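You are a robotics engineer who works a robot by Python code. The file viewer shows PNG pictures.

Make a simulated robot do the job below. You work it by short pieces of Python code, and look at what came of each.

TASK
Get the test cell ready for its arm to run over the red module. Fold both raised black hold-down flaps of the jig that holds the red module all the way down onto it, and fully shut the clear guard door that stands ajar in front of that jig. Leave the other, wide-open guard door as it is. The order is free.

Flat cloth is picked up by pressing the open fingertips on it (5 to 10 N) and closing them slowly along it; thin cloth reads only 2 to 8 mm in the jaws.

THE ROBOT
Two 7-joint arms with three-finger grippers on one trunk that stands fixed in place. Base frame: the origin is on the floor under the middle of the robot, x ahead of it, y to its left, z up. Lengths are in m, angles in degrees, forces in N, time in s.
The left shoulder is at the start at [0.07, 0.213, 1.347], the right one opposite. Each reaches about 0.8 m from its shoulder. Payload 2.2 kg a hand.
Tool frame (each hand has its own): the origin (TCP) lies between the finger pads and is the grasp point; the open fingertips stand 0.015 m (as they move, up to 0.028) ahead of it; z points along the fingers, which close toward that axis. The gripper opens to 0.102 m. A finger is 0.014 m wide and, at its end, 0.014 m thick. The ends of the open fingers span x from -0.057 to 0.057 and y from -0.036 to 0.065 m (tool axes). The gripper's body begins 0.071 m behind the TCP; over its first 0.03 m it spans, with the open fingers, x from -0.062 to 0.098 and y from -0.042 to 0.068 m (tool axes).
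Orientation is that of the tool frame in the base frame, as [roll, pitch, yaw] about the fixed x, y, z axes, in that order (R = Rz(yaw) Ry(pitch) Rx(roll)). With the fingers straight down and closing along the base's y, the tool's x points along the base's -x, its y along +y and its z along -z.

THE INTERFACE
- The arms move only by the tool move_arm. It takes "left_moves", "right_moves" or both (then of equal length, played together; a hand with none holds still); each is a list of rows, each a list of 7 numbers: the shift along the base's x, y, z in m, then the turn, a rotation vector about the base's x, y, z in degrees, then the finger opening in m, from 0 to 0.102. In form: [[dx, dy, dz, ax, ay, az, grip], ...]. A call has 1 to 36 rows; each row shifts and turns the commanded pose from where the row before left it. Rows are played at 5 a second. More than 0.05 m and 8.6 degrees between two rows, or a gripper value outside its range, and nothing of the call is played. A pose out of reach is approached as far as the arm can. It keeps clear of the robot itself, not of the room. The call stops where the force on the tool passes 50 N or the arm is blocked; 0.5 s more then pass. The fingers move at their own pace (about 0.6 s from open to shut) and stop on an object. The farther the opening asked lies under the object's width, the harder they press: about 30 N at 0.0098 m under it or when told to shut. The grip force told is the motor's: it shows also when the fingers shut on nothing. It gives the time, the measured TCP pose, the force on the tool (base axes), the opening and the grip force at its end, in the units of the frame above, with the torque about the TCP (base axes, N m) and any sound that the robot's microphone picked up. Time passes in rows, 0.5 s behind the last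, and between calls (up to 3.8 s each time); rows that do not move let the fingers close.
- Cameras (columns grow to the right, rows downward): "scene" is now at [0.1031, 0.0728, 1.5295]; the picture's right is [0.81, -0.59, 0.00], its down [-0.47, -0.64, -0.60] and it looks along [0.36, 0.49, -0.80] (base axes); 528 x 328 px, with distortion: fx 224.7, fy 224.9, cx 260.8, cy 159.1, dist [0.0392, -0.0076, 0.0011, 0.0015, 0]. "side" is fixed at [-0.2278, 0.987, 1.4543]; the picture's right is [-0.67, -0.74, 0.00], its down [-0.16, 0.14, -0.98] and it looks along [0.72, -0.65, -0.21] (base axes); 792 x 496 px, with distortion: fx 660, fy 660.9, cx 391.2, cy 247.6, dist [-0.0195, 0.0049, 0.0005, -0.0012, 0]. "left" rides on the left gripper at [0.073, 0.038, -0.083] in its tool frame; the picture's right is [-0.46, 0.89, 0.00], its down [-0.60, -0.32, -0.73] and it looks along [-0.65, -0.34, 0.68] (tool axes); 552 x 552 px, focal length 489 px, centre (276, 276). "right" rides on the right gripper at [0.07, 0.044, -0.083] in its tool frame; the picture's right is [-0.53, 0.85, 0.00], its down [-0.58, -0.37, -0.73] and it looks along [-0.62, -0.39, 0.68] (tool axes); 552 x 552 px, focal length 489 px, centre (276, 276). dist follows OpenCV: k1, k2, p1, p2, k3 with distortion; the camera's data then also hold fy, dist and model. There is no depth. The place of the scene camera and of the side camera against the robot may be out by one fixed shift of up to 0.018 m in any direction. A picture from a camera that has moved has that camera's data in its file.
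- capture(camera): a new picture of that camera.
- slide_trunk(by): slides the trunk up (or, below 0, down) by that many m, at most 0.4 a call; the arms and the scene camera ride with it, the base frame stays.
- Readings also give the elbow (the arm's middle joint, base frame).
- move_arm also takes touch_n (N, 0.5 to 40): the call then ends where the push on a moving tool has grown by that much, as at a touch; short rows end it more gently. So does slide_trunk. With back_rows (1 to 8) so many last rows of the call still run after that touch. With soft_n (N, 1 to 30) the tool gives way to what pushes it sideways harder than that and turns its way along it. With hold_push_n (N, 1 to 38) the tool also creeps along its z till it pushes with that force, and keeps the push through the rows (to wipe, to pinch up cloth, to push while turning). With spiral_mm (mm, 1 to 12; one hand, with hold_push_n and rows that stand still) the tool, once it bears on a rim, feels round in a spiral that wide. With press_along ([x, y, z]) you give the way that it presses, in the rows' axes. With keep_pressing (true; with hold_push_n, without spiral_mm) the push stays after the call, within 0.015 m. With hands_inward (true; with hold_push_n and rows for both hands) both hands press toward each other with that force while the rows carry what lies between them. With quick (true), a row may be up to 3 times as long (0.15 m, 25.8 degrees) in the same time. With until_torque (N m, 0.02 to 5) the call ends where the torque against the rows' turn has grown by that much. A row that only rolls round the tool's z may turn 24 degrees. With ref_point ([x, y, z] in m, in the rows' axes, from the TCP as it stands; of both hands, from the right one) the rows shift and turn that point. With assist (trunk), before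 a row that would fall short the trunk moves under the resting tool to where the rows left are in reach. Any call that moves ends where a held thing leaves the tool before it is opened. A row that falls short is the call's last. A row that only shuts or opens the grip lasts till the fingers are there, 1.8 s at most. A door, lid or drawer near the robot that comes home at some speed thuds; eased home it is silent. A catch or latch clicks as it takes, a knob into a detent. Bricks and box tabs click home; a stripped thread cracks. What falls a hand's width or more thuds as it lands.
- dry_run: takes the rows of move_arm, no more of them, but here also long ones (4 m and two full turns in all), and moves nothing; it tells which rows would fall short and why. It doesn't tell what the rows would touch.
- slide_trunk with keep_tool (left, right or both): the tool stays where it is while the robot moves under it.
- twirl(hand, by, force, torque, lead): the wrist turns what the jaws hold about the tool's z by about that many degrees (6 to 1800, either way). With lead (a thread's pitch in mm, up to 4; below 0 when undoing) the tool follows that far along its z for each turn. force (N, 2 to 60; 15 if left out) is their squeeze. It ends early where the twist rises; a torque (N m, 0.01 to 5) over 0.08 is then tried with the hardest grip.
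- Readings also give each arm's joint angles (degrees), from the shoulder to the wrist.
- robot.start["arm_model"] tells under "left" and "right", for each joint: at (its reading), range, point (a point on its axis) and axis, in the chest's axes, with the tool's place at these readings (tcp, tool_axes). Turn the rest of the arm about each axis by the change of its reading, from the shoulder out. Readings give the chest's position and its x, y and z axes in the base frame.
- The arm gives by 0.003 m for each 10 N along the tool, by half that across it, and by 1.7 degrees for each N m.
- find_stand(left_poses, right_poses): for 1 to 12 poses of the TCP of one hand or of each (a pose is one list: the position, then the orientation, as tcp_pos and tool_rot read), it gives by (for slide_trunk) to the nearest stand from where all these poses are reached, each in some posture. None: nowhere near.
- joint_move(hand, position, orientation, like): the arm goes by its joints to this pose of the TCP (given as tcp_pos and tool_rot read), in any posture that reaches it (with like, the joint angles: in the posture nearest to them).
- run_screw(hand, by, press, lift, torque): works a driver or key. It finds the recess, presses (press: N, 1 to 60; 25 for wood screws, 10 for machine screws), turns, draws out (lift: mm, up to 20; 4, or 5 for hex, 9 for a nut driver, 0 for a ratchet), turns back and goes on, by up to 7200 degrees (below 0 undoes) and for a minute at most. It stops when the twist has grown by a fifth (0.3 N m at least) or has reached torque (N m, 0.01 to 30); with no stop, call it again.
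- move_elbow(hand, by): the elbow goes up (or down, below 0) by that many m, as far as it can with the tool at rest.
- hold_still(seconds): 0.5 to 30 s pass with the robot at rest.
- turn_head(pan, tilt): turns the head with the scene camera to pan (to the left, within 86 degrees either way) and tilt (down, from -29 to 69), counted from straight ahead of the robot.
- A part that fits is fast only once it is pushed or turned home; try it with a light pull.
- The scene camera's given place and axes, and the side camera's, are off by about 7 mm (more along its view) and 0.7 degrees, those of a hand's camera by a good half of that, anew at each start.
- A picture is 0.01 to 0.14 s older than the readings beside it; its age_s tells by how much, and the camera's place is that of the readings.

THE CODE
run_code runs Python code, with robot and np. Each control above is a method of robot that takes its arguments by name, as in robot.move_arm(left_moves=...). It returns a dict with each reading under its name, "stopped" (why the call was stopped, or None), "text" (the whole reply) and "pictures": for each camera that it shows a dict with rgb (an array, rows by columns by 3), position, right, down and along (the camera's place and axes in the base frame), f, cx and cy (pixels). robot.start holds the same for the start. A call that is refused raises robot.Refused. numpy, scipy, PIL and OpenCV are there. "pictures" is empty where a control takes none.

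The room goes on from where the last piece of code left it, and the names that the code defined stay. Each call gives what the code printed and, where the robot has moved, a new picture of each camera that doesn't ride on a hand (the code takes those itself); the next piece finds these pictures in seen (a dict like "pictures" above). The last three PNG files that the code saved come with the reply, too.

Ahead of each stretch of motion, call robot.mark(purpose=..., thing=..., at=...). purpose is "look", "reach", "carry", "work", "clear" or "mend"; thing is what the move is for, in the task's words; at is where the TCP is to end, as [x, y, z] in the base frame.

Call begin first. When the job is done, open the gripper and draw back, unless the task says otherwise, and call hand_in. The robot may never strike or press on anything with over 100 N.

Request:
begin()

```text
The code runs in /workdir/runs/start0.
t: 0.0
left_tcp_pos: [0.2064, 0.2824, 1.4721]
left_tool_rot: [180.0, 0.0, 179.9]
left_contact_force: [-0.2, 0.8, 0.7]
left_ft_torque: [0.01, 0.0, 0.03]
left_width: 0.0998
left_gripper_force: 0.0
left_joint angles: [22.0, 130.7, 31.3, 112.1, -26.4, 114.0, -139.0]
left_elbow: [0.0143, 0.4334, 1.5496]
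right_tcp_pos: [0.2813, 0.0483, 1.4833]
right_tool_rot: [180.0, -0.1, 179.9]
right_contact_force: [-0.2, 0.0, -0.6]
right_ft_torque: [0.0, 0.0, -0.02]
right_width: 0.0996
right_gripper_force: 0.0
right_joint angles: [132.8, 2.0, -67.6, 78.8, -47.8, 115.2, -84.4]
right_elbow: [0.285, -0.1954, 1.5602]
trunk travel left (down, up): [-0.884, 0.056]
chest position: [0.0002, -0.0007, 1.3464]
chest axes: [[1.0, 0.0, 0.0], [0.0, 1.0, 0.0], [0.0, 0.0, 1.0]]
head pan, tilt: [53.8, 52.8]
at 0 s; pictures: scene, side
```

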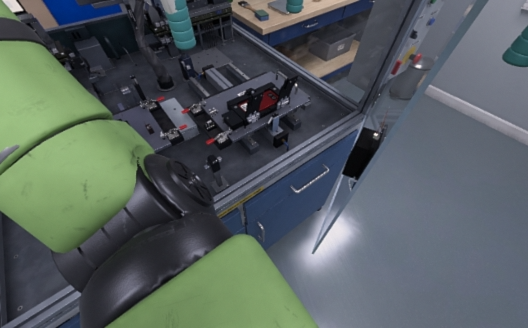

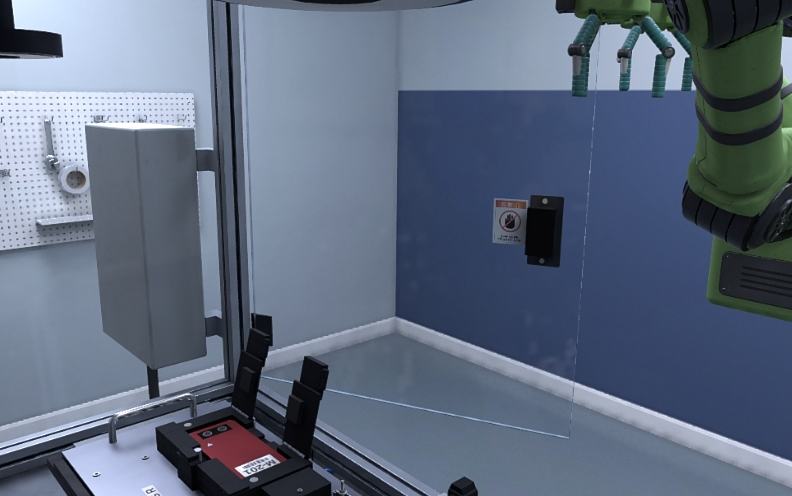

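```python
from PIL import Image
import cv2
print(robot.start.keys())
print(robot.start["arm_model"])
P=robot.start['pictures']
for k,v in P.items():
    print(k,{a:b for a,b in v.items() if a!='rgb'})
def save(rgb,name,s=1,box=None):
    im=Image.fromarray(rgb)
    if box: im=im.crop(box)
    im=im.resize((int(im.width*s),int(im.height*s)),Image.LANCZOS)
    im.save(name)
save(P['scene']['rgb'],'scene.png',3)
L=robot.capture('left');R=robot.capture('right')
print(L['text'])
save(L['pictures']['left']['rgb'],'l.png',1.5)
save(R['pictures']['right']['rgb'],'r.png',1.5)
```

```text
dict_keys(['stopped', 'text', 't', 'left_tcp_pos', 'left_tool_rot', 'left_contact_force', 'left_ft_torque', 'left_width', 'left_gripper_force', 'left_joint angles', 'left_elbow', 'right_tcp_pos', 'right_tool_rot', 'right_contact_force', 'right_ft_torque', 'right_width', 'right_gripper_force', 'right_joint angles', 'right_elbow', 'trunk travel left (down, up)', 'chest position', 'chest axes', 'head pan, tilt', 'pictures', 'arm_model'])
{'left': {'at': [21.99, 130.69, 31.29, 112.15, -26.4, 113.98, -138.98], 'range': [[-66.0, 170.0], [-23.0, 147.0], [-147.0, 147.0], [2.0, 144.0], [-164.0, 164.0], [-115.0, 115.0], [-172.0, 172.0]], 'point': [[0.07, 0.1462, 0.0], [0.07, 0.2132, 0.0], [0.048, 0.2818, 0.0547], [0.0149, 0.4322, 0.202], [0.0769, 0.3953, 0.2618], [0.2074, 0.2818, 0.3387], [0.2074, 0.2818, 0.2837]], 'axis': [[0.0, -1.0, 0.0], [0.9273, 0.0, 0.3744], [0.2441, -0.7582, -0.6046], [0.7242, 0.5572, -0.4063], [-0.6894, 0.5996, -0.4066], [0.6563, 0.7545, 0.0], [-0.0002, 0.0002, 1.0]], 'slides': [False, False, False, False, False, False, False], 'tcp': [0.2074, 0.2817, 0.1252], 'tool_axes': [[-1.0, -0.0001, -0.0002], [-0.0001, 1.0, -0.0002], [0.0002, -0.0002, -1.0]]}, 'right': {'at': [132.81, 1.96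, -67.63, 78.75, -47.83, 115.16, -84.43], 'range': [[-66.0, 170.0], [-23.0, 147.0], [-147.0, 147.0], [2.0, 144.0], [-164.0, 164.0], [-115.0, 115.0], [-172.0, 172.0]], 'point': [[0.07, -0.1463, 0.0], [0.07, -0.2133, 0.0], [0.1364, -0.2164, 0.0614], [0.2844, -0.1971, 0.2135], [0.2985, -0.1231, 0.269], [0.2819, 0.0473, 0.3499], [0.2819, 0.0474, 0.2949]], 'axis': [[0.0, -1.0, 0.0], [0.6796, 0.0, -0.7336], [0.7332, -0.0342, 0.6792], [-0.638, -0.3804, 0.6695], [-0.0879, 0.8998, 0.4274], [-0.9953, -0.0969, -0.0007], [0.0005, 0.0025, -1.0]], 'slides': [False, False, False, False, False, False, False], 'tcp': [0.282, 0.0478, 0.1364], 'tool_axes': [[-1.0, 0.0001, -0.0005], [0.0001, 1.0, 0.0025], [0.0005, 0.0025, -1.0]]}}
scene {'position': array([0.1031, 0.0728, 1.5295]), 'right': array([ 0.8073, -0.5902,  0.    ]), 'down': array([-0.4704, -0.6434, -0.604 ]), 'along': array([ 0.3565,  0.4876, -0.797 ]), 'f': 224.7, 'cx': 260.8, 'cy': 159.1, 'fy': 224.9, 'dist': array([ 0.0392, -0.0076,  0.0011,  0.0015,  0.    ]), 'model': 'radial', 'age_s': 0.11}
right {'position': array([0.212 , 0.0917, 1.5671]), 'right': array([0.5347, 0.845 , 0.0018]), 'down': array([ 0.5765, -0.3664,  0.7304]), 'along': array([ 0.6179, -0.3894, -0.683 ]), 'f': 489.1, 'cx': 276.0, 'cy': 276.0, 'age_s': 0.118}
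left {'position': array([0.136 , 0.3207, 1.556 ]), 'right': array([ 0.4636,  0.886 , -0.0009]), 'down': array([ 0.6041, -0.3153,  0.7319]), 'along': array([ 0.6481, -0.3398, -0.6815]), 'f': 489.1, 'cx': 276.0, 'cy': 276.0, 'age_s': 0.121}
side {'position': array([-0.2278,  0.987 ,  1.4543]), 'right': array([-0.6702, -0.7422,  0.    ]), 'down': array([-0.1593,  0.1438, -0.9767]), 'along': array([ 0.7249, -0.6546, -0.2146]), 'f': 660.0, 'cx': 391.2, 'cy': 247.6, 'fy': 660.9, 'dist': array([-0.0195,  0.0049,  0.0005, -0.0012,  0.    ]), 'model': 'radial', 'age_s': 0.124}
Traceback (most recent call last):
  File "code1", line 15, in <module>
    L=robot.capture('left');R=robot.capture('right')
TypeError: Robot.__getattr__.<locals>.call() takes 0 positional arguments but 1 was given
at 0 s; pictures: scene.png
```

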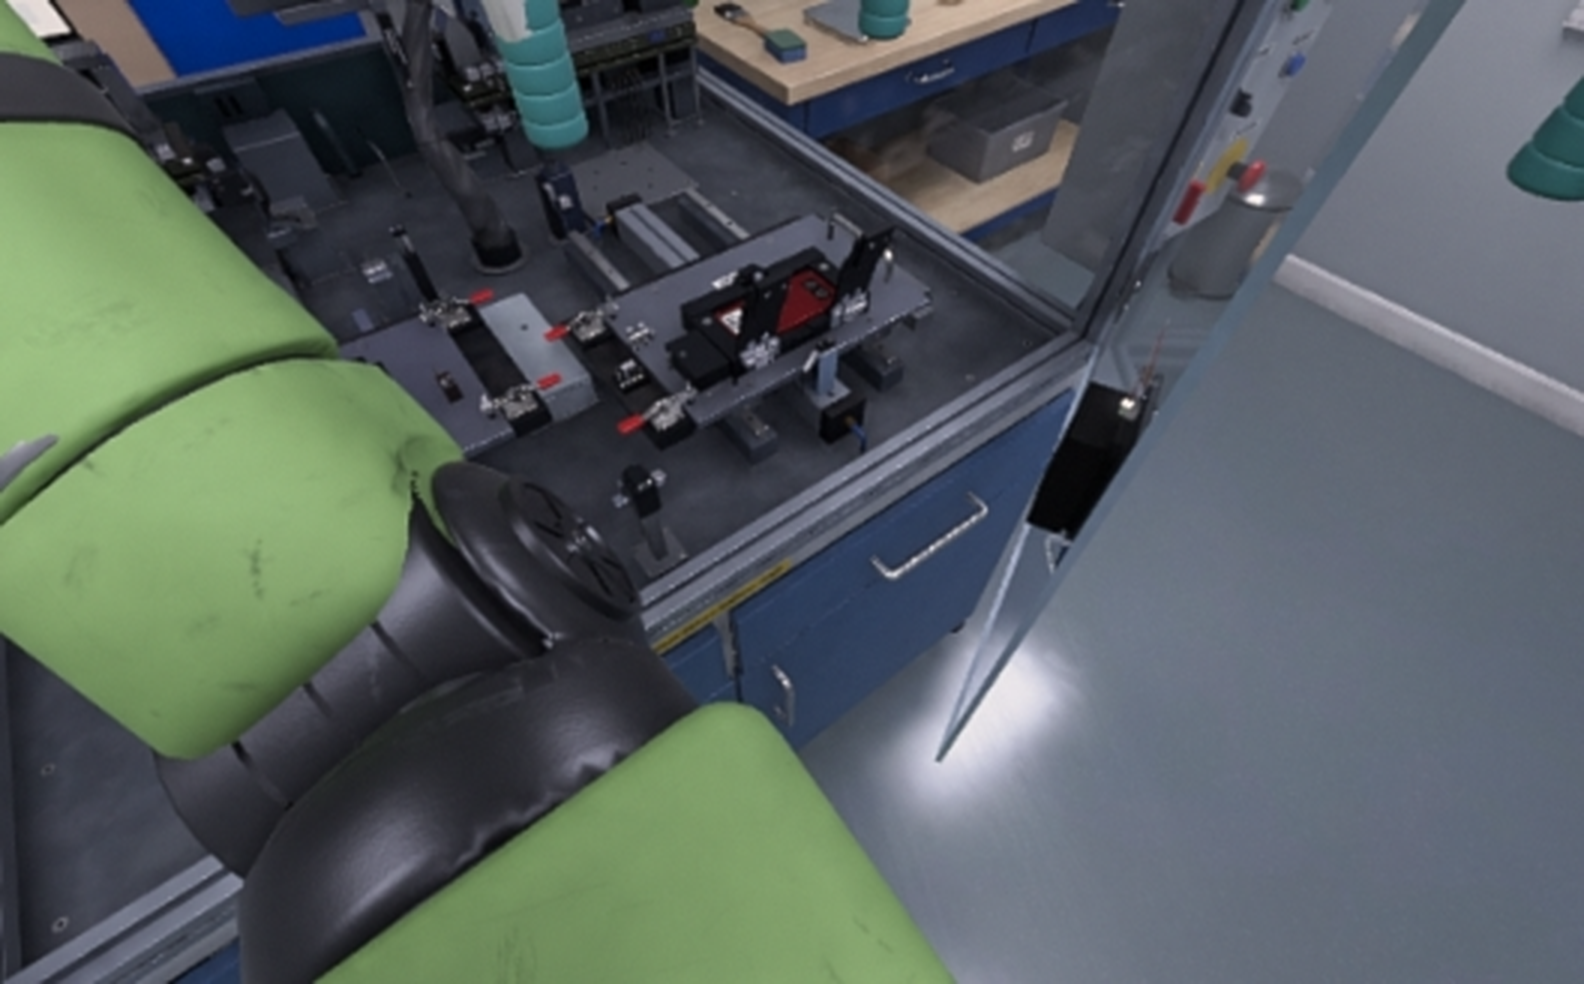

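```python
save(P['left']['rgb'],'l.png',1.5)
save(P['right']['rgb'],'r.png',1.5)
save(P['side']['rgb'],'side.png',2)
```

```text
at 0 s; pictures: l.png, r.png, side.png
```

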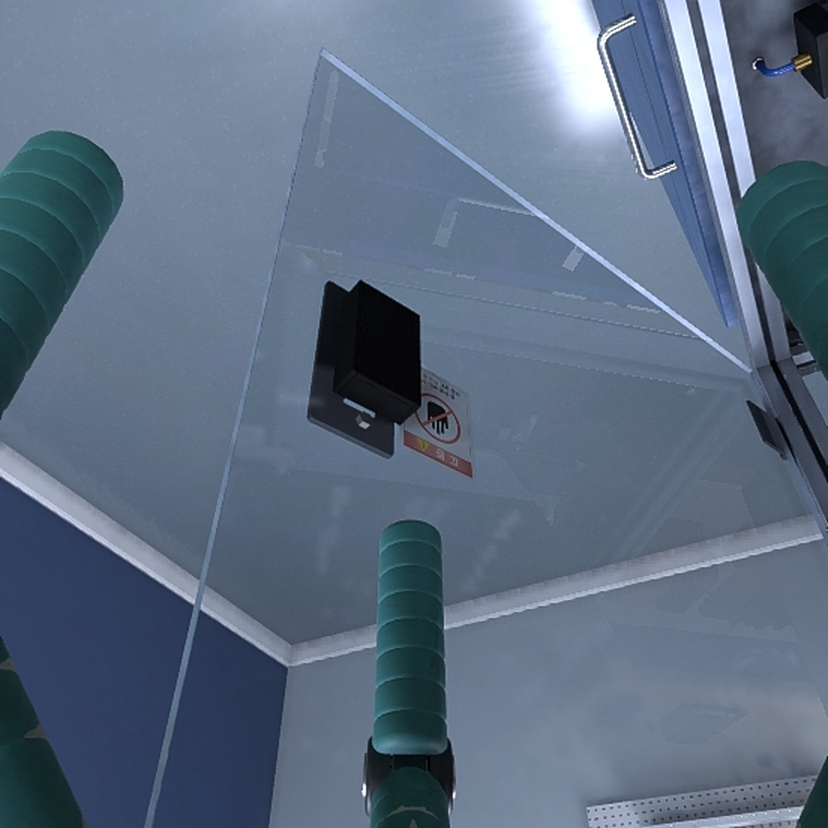

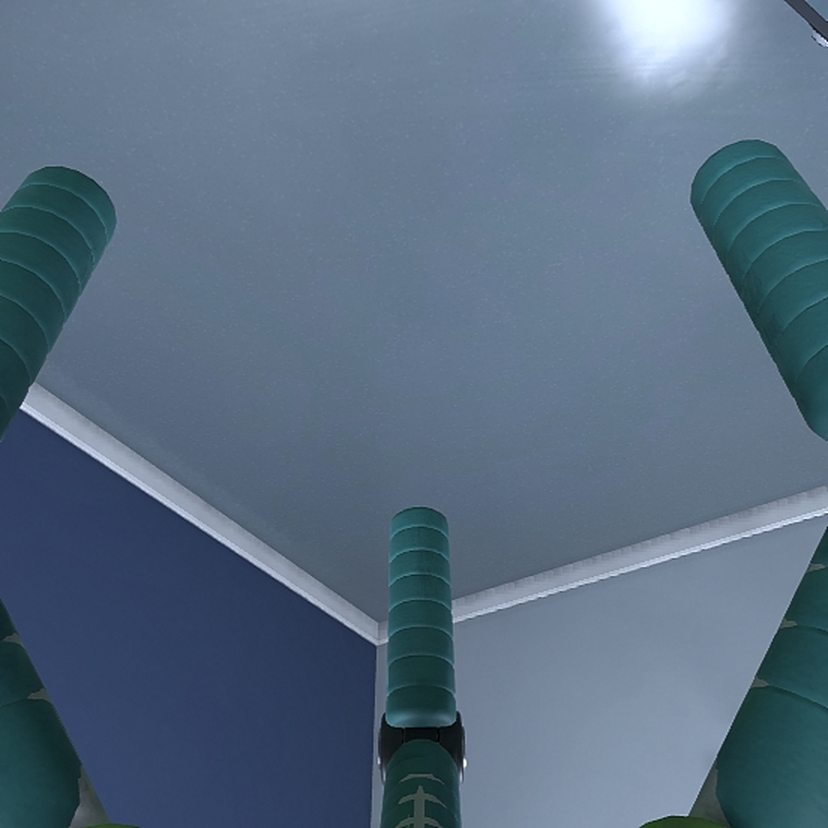

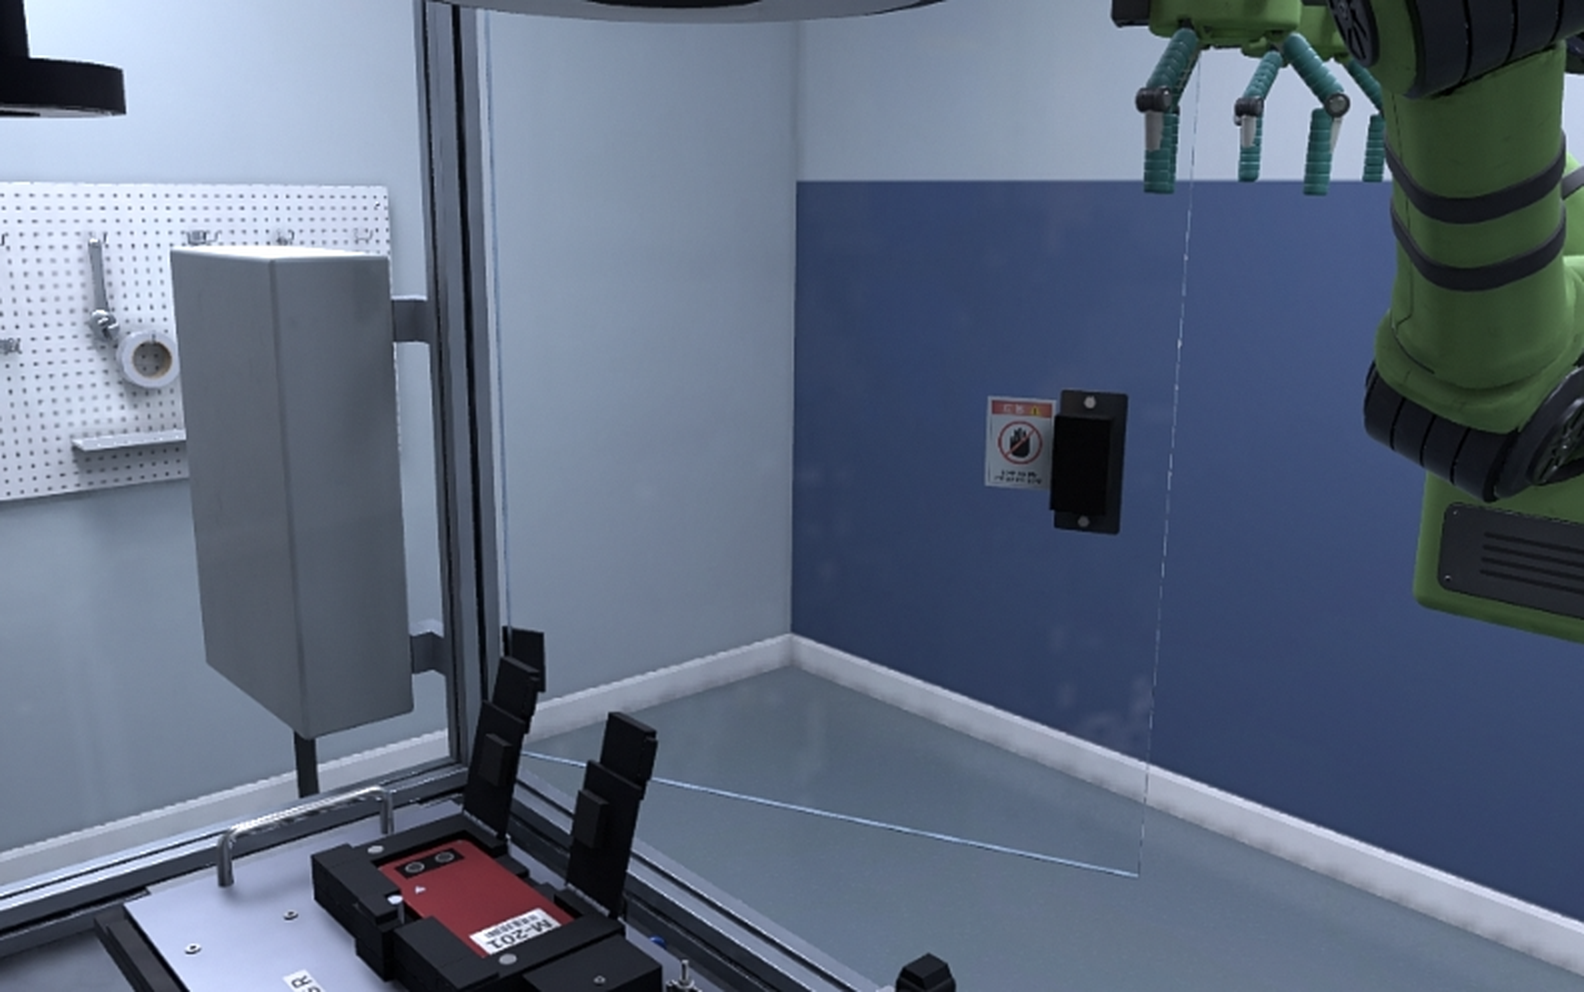

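```python
def Kd(c):
    K=np.array([[c['f'],0,c['cx']],[0,c.get('fy',c['f']),c['cy']],[0,0,1.]])
    return K,np.array(c.get('dist',np.zeros(5)),float)
def ray(c,u,v):
    K,d=Kd(c)
    x,y=cv2.undistortPoints(np.array([[[u,v]]],float),K,d)[0,0]
    r=x*np.array(c['right'])+y*np.array(c['down'])+np.array(c['along'])
    return np.array(c['position']),r/np.linalg.norm(r)
def proj(c,p):
    K,d=Kd(c)
    p=np.atleast_2d(p)-np.array(c['position'])
    q=np.stack([p@c['right'],p@c['down'],p@c['along']],1)
    uv,_=cv2.projectPoints(q,np.zeros(3),np.zeros(3),K,d)
    return uv[:,0].squeeze()
def tri(*obs):
    A=np.zeros((3,3));b=np.zeros(3);rs=[]
    for c,u,v in obs:
        o,r=ray(c,u,v);M=np.eye(3)-np.outer(r,r);A+=M;b+=M@o;rs.append((o,M))
    p=np.linalg.solve(A,b)
    return p.round(4),[round(float(np.linalg.norm(M@(p-o))),4) for o,M in rs]
def onz(c,u,v,z):
    o,r=ray(c,u,v);return (o+r*(z-o[2])/r[2]).round(4)
from PIL import ImageDraw
def zoom(rgb,name,box,s,gamma=1.0,step=10,pts=None):
    a=(255*(rgb/255.)**gamma).astype(np.uint8)
    im=Image.fromarray(a).crop(box);im=im.resize((im.width*s,im.height*s),Image.BICUBIC)
    d=ImageDraw.Draw(im)
    for x in range((box[0]//step+1)*step,box[2],step):
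        X=(x-box[0]+.5)*s;d.line([X,0,X,8],fill='yellow');d.text((X-8,10),str(x),fill='yellow')
    for y in range((box[1]//step+1)*step,box[3],step):
        Y=(y-box[1]+.5)*s;d.line([0,Y,8,Y],fill='yellow');d.text((10,Y-5),str(y),fill='yellow')
    if pts is not None:
        for u,v in np.atleast_2d(pts):
            X=(u-box[0]+.5)*s;Y=(v-box[1]+.5)*s;d.ellipse([X-3,Y-3,X+3,Y+3],outline='lime')
    im.save(name)
zoom(P['scene']['rgb'],'a.png',(190,55,330,165),10,0.6)
zoom(P['side']['rgb'],'b.png',(140,300,380,496),6,0.55)
```

```text
at 0 s; pictures: a.png, b.png
```

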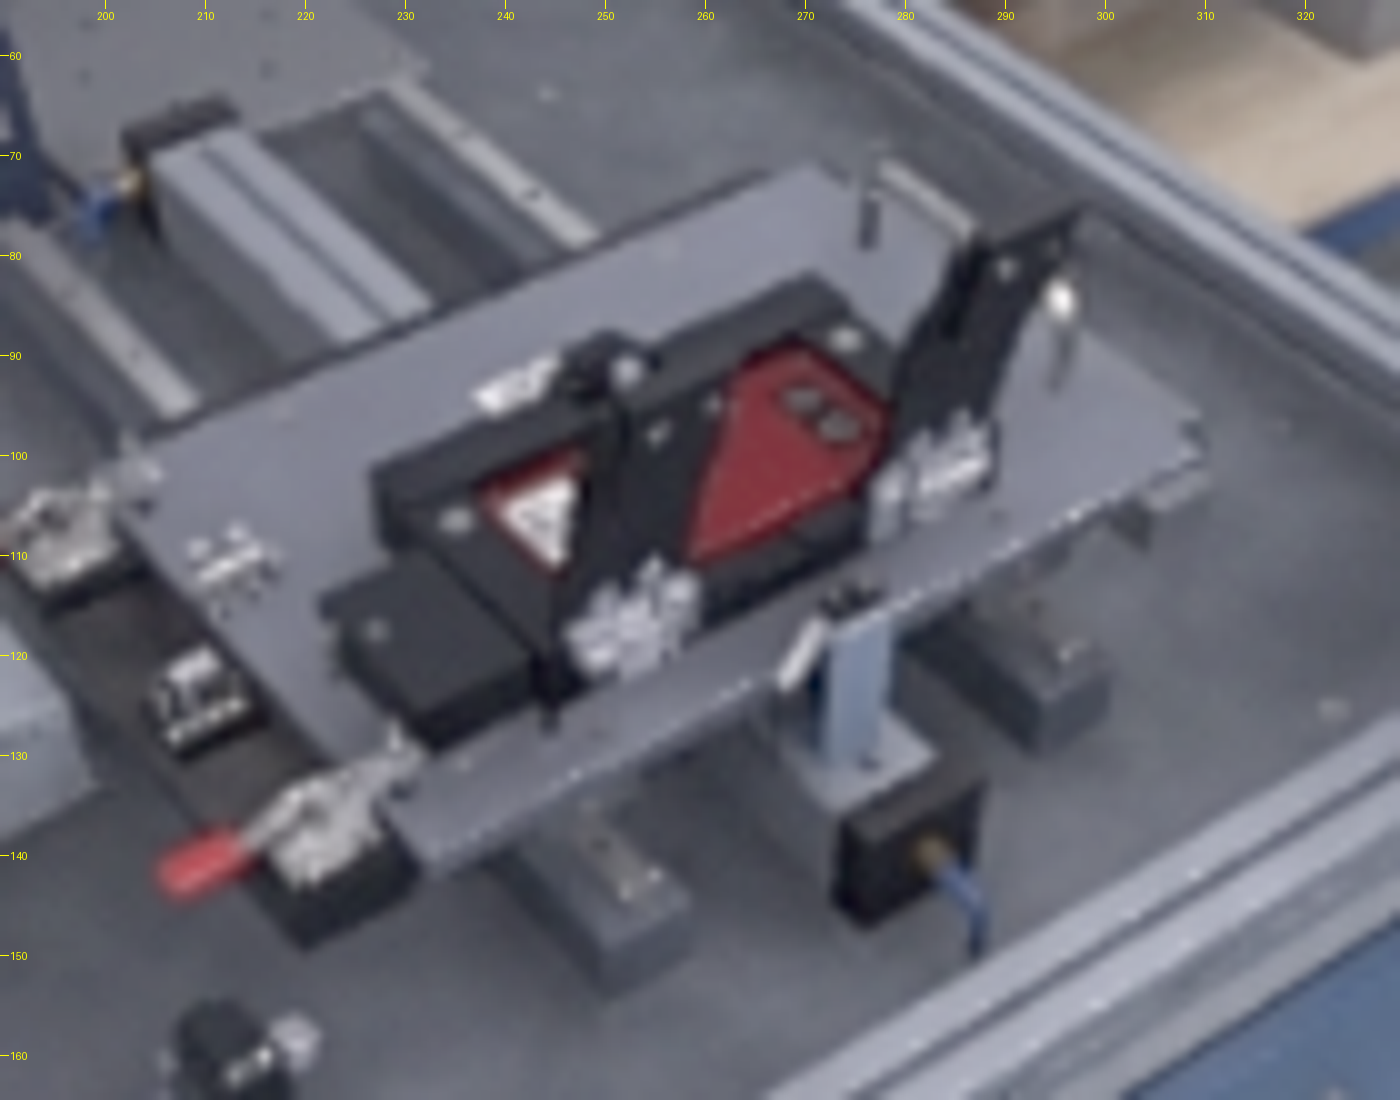

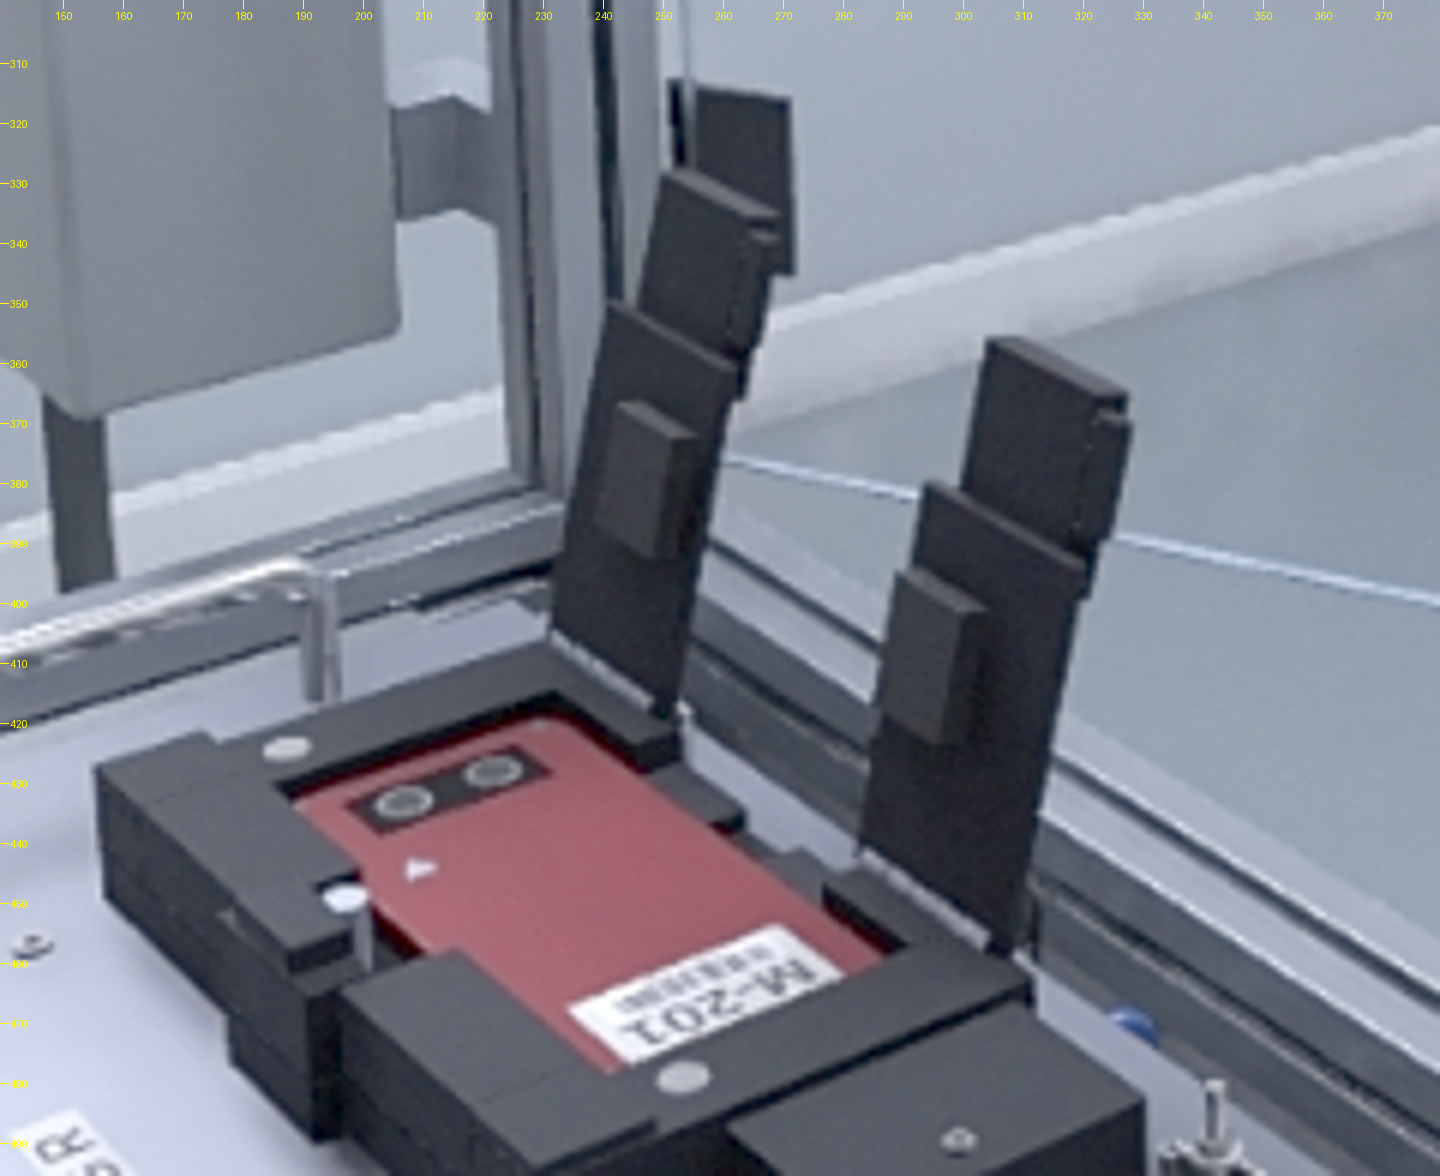

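```python
sc,sd,lc=P['scene'],P['side'],P['left']
for n,a,b in [('dotfar',(274,88.3),(187.3,424.2)),('dotnear',(235,106.5),(253.3,479)),('screw',(227,117.5),(299.3,489.5)),('l1',(269.5,94.5),(206.8,433)),('l2',(273.3,97),(221.6,428)),('pin',(252.2,91.5),(197,449)),
 ('flapfar tip +x',(297.5,75),(252,327.5)),('flapfar tip -x',(287,79.5),(268,335)),('jigcorner',(270.5,81.8),(155.5,427.5)),
 ('door bottom',(313,253.3),(569,437.5))]:
    print(n,tri((sc,*a),(sd,*b)))
print(tri((sc,313,253.3),(sd,569,437.5),(lc,323/1.5,49/1.5)))
print(tri((sd,569,437.5),(lc,323/1.5,49/1.5)))
print('screw',tri((sd,544.7,201),(lc,362/1.5,421/1.5)), tri((sd,544.7,201),(lc,362/1.5,421/1.5),(sc,375.7,135)))
zoom(P['scene']['rgb'],'a.png',(290,60,450,270),6,0.6)
zoom(P['left']['rgb'],'b.png',(400,150,552,400),5,0.7)
zoom(P['left']['rgb'],'c.png',(180,170,340,340),6,0.6)
```

```text
dotfar (array([0.5773, 0.6338, 1.0163]), [0.0067, 0.0067])
dotnear (array([0.4028, 0.6335, 1.0137]), [0.0056, 0.0056])
screw (array([0.3516, 0.6031, 1.0116]), [0.0051, 0.0051])
l1 (array([0.5461, 0.6205, 1.0104]), [0.007, 0.007])
l2 (array([0.5467, 0.5987, 1.011 ]), [0.0059, 0.0059])
pin (array([0.4948, 0.6592, 1.0227]), [0.0067, 0.0067])
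flapfar tip +x (array([0.579 , 0.5247, 1.1288]), [0.0084, 0.0084])
flapfar tip -x (array([0.5358, 0.5246, 1.1294]), [0.008, 0.008])
jigcorner (array([0.5906, 0.6727, 1.0188]), [0.0075, 0.0075])
door bottom (array([0.3021, 0.1217, 0.9269]), [0.0006, 0.0006])
(array([0.3046, 0.1303, 0.926 ]), [0.0084, 0.008, 0.0151])
(array([0.2988, 0.1437, 0.9387]), [0.0094, 0.0094])
screw (array([0.345 , 0.1748, 1.3166]), [0.0097, 0.0097]) (array([0.3565, 0.159 , 1.3064]), [0.0097, 0.0148, 0.0076])
at 0 s; pictures: a.png, b.png, c.png
```

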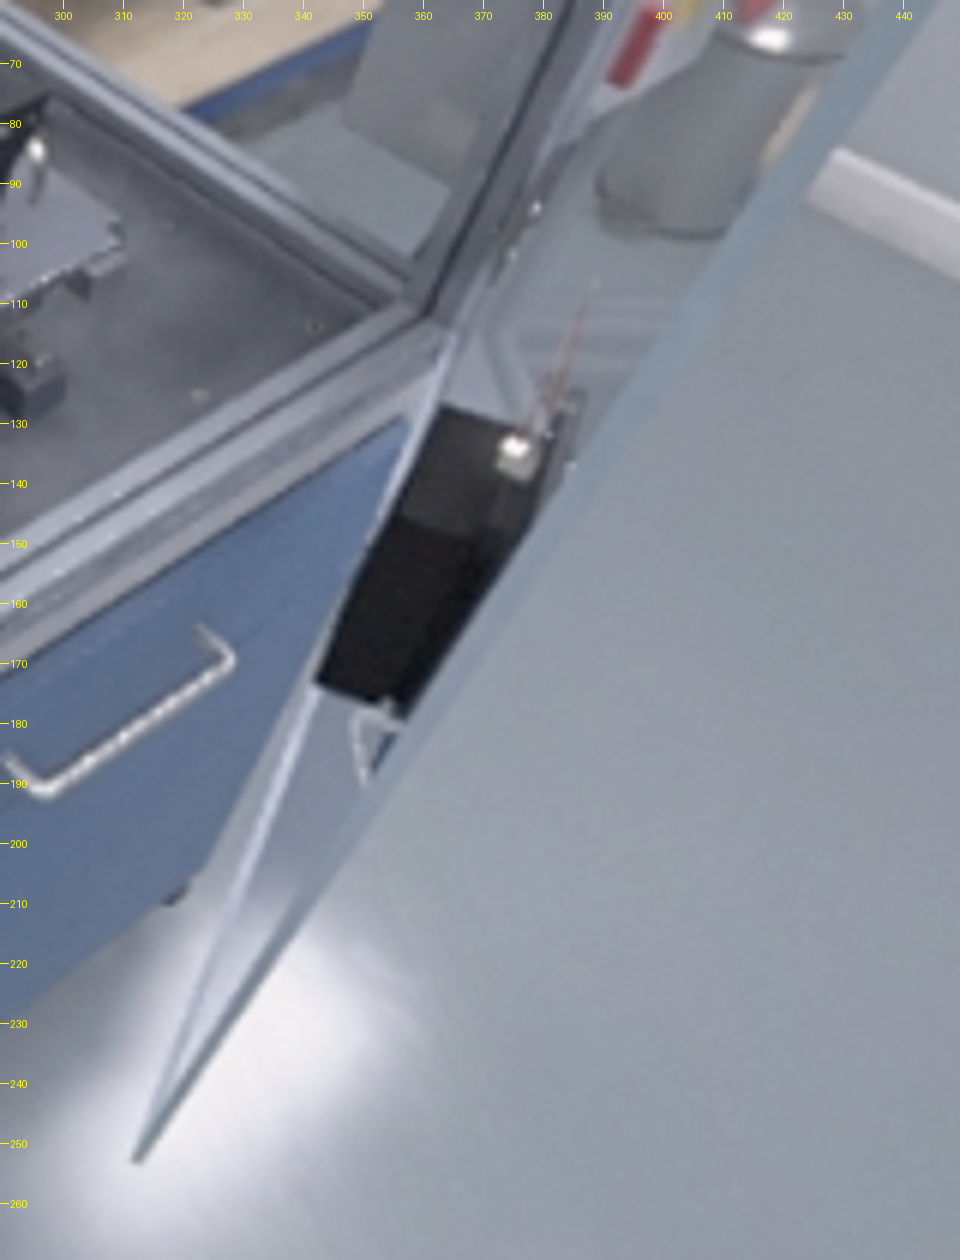

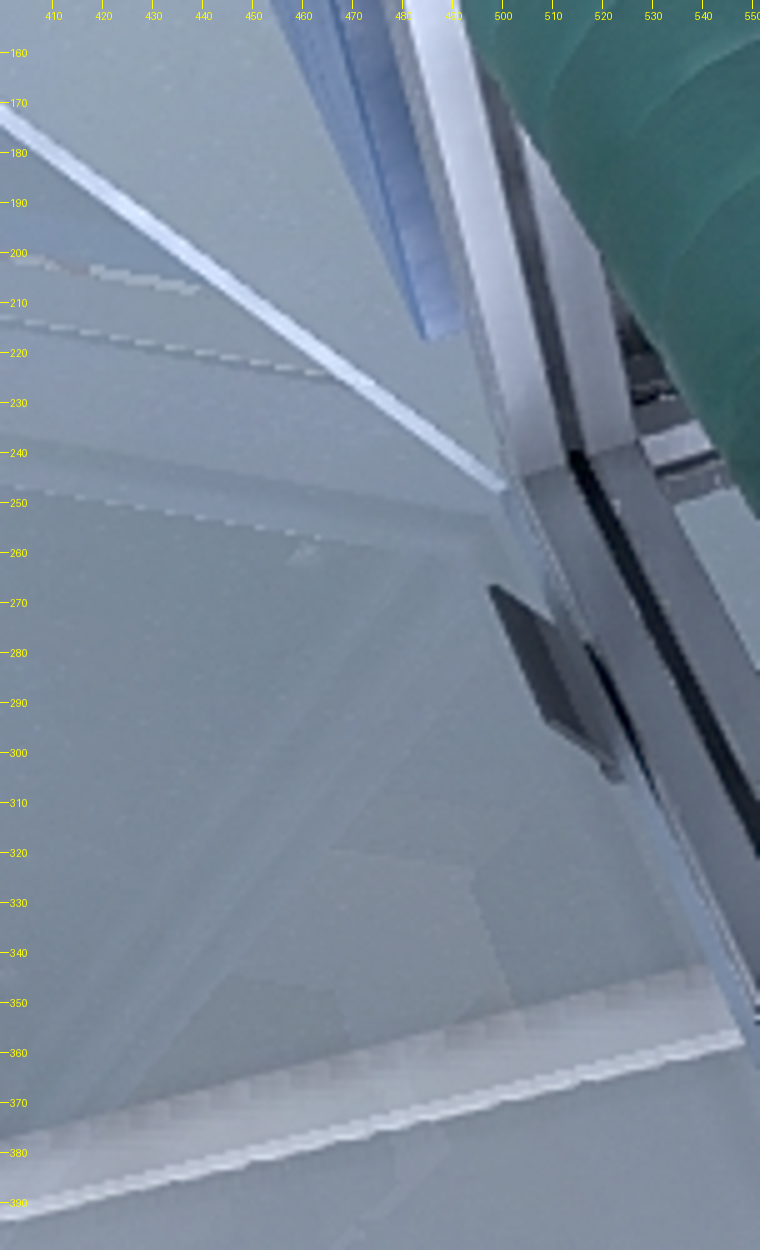

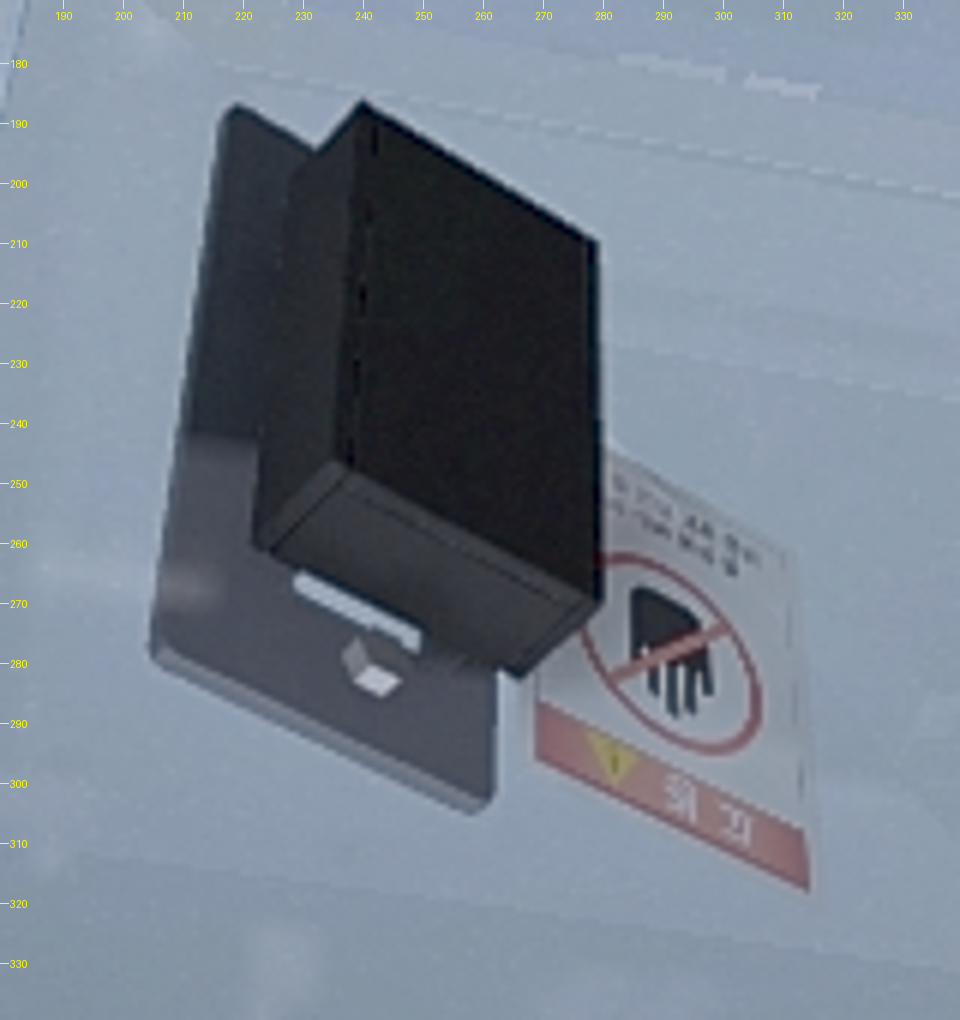

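```python
robot.mark(purpose="look",thing="headroom in the test cell over the jig",at=[0.2064,0.2824,1.4721])
r=robot.turn_head(pan=56,tilt=24)
print(r['text'])
c=robot.capture(camera='scene');sc2=c['pictures']['scene']
print({a:b for a,b in sc2.items() if a!='rgb'})
zoom(sc2['rgb'],'a.png',(0,0,528,328),3,0.8,step=20)
```

```text
t: 1.3
left_tcp_pos: [0.2064, 0.2824, 1.4721]
left_tool_rot: [180.0, 0.0, 179.9]
left_contact_force: [-0.1, 0.5, -0.9]
left_ft_torque: [0.01, -0.03, -0.01]
left_width: 0.0998
left_gripper_force: 0.1
left_joint angles: [22.0, 130.7, 31.3, 112.2, -26.4, 114.0, -139.0]
left_elbow: [0.0143, 0.4334, 1.5496]
right_tcp_pos: [0.2814, 0.0482, 1.4833]
right_tool_rot: [180.0, -0.1, 179.9]
right_contact_force: [-0.2, 0.4, 0.0]
right_ft_torque: [-0.06, 0.02, -0.02]
right_width: 0.0996
right_gripper_force: 0.1
right_joint angles: [132.8, 2.0, -67.6, 78.8, -47.8, 115.2, -84.4]
right_elbow: [0.285, -0.1954, 1.5602]
trunk travel left (down, up): [-0.884, 0.056]
chest position: [0.0002, -0.0007, 1.3464]
chest axes: [[1.0, 0.0, 0.0], [0.0, 1.0, 0.0], [0.0, 0.0, 1.0]]
head pan, tilt: [56.0, 23.9]
{'position': array([0.115 , 0.0965, 1.5827]), 'right': array([ 0.8289, -0.5593,  0.    ]), 'down': array([-0.2268, -0.3362, -0.9141]), 'along': array([ 0.5113,  0.7577, -0.4055]), 'f': 224.7, 'cx': 260.8, 'cy': 159.1, 'fy': 224.9, 'dist': array([ 0.0392, -0.0076,  0.0011,  0.0015,  0.    ]), 'model': 'radial', 'age_s': 0.122}
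at 1 s; pictures: scene, side, a.png
```

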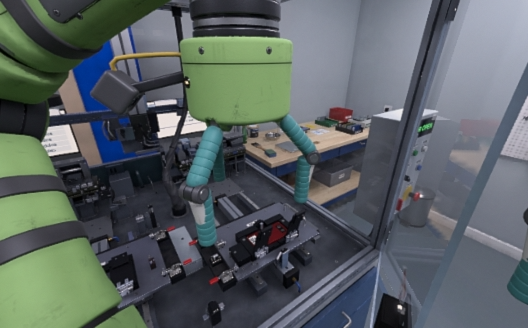

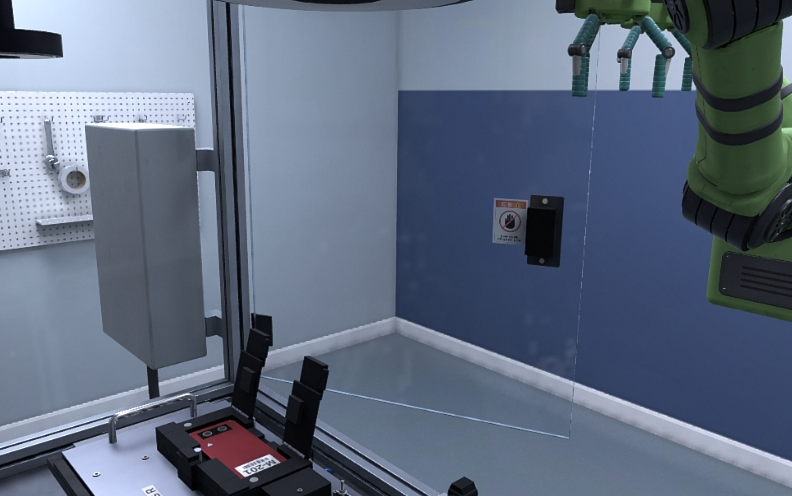

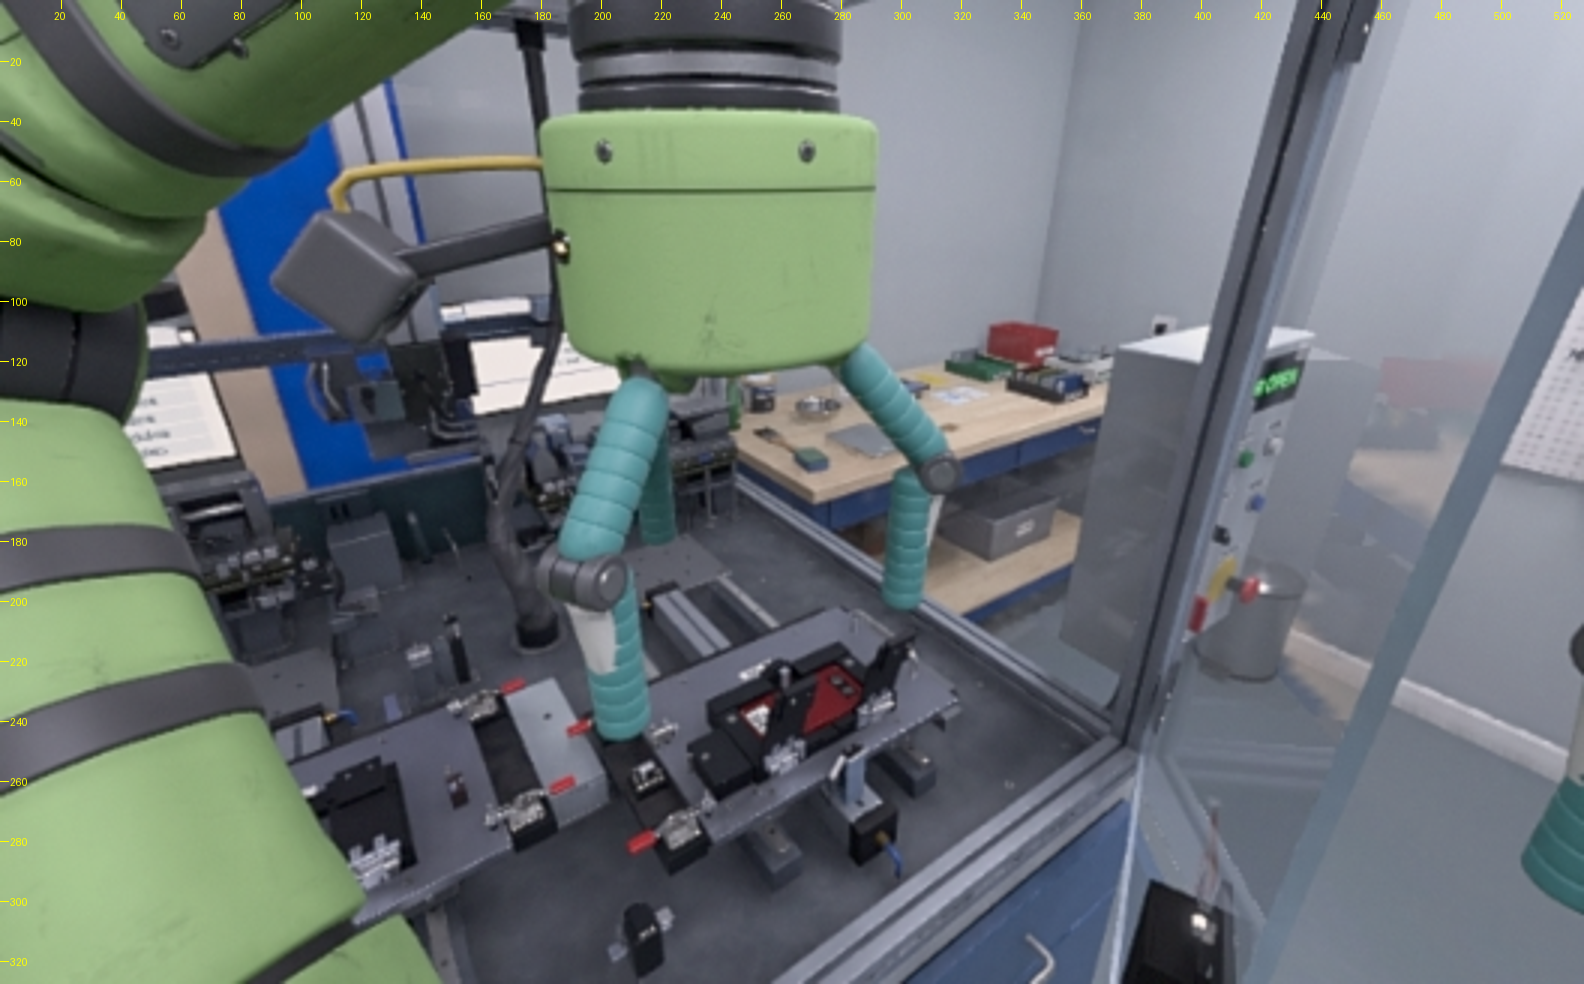

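```python
for uv in [(215,3),(340,10),(468,0),(60,45)]:
    o,rr=ray(sd,*uv)
    print(uv,[((o+rr*t).round(2).tolist(),proj(sc2,o+rr*t).round().tolist()) for t in (0.2,0.35,0.5,0.65,0.8)])
zoom(sd['rgb'],'a.png',(545,0,715,110),8,0.7)
zoom(sc2['rgb'],'b.png',(200,190,330,295),10,0.6)
zoom(sd['rgb'],'c.png',(480,180,600,280),10,0.6)
```

```text
(215, 3) [([-0.05, 0.89, 1.48], [19.0, 102.0]), ([0.08, 0.82, 1.5], [84.0, 93.0]), ([0.21, 0.76, 1.52], [146.0, 85.0]), ([0.34, 0.69, 1.54], [205.0, 76.0]), ([0.47, 0.62, 1.56], [263.0, 68.0])]
(340, 10) [([-0.07, 0.87, 1.48], [5.0, 106.0]), ([0.05, 0.77, 1.5], [65.0, 98.0]), ([0.16, 0.68, 1.52], [129.0, 90.0]), ([0.28, 0.59, 1.54], [195.0, 82.0]), ([0.4, 0.5, 1.56], [265.0, 72.0])]
(468, 0) [([-0.1, 0.84, 1.48], [-17.0, 107.0]), ([0.0, 0.73, 1.5], [33.0, 101.0]), ([0.1, 0.62, 1.53], [92.0, 93.0]), ([0.2, 0.51, 1.55], [163.0, 83.0]), ([0.3, 0.39, 1.57], [250.0, 70.0])]
(60, 45) [([-0.04, 0.93, 1.47], [33.0, 104.0]), ([0.11, 0.89, 1.48], [100.0, 98.0]), ([0.25, 0.85, 1.49], [158.0, 92.0]), ([0.39, 0.81, 1.5], [209.0, 87.0]), ([0.54, 0.76, 1.51], [254.0, 82.0])]
at 1 s; pictures: a.png, b.png, c.png
```

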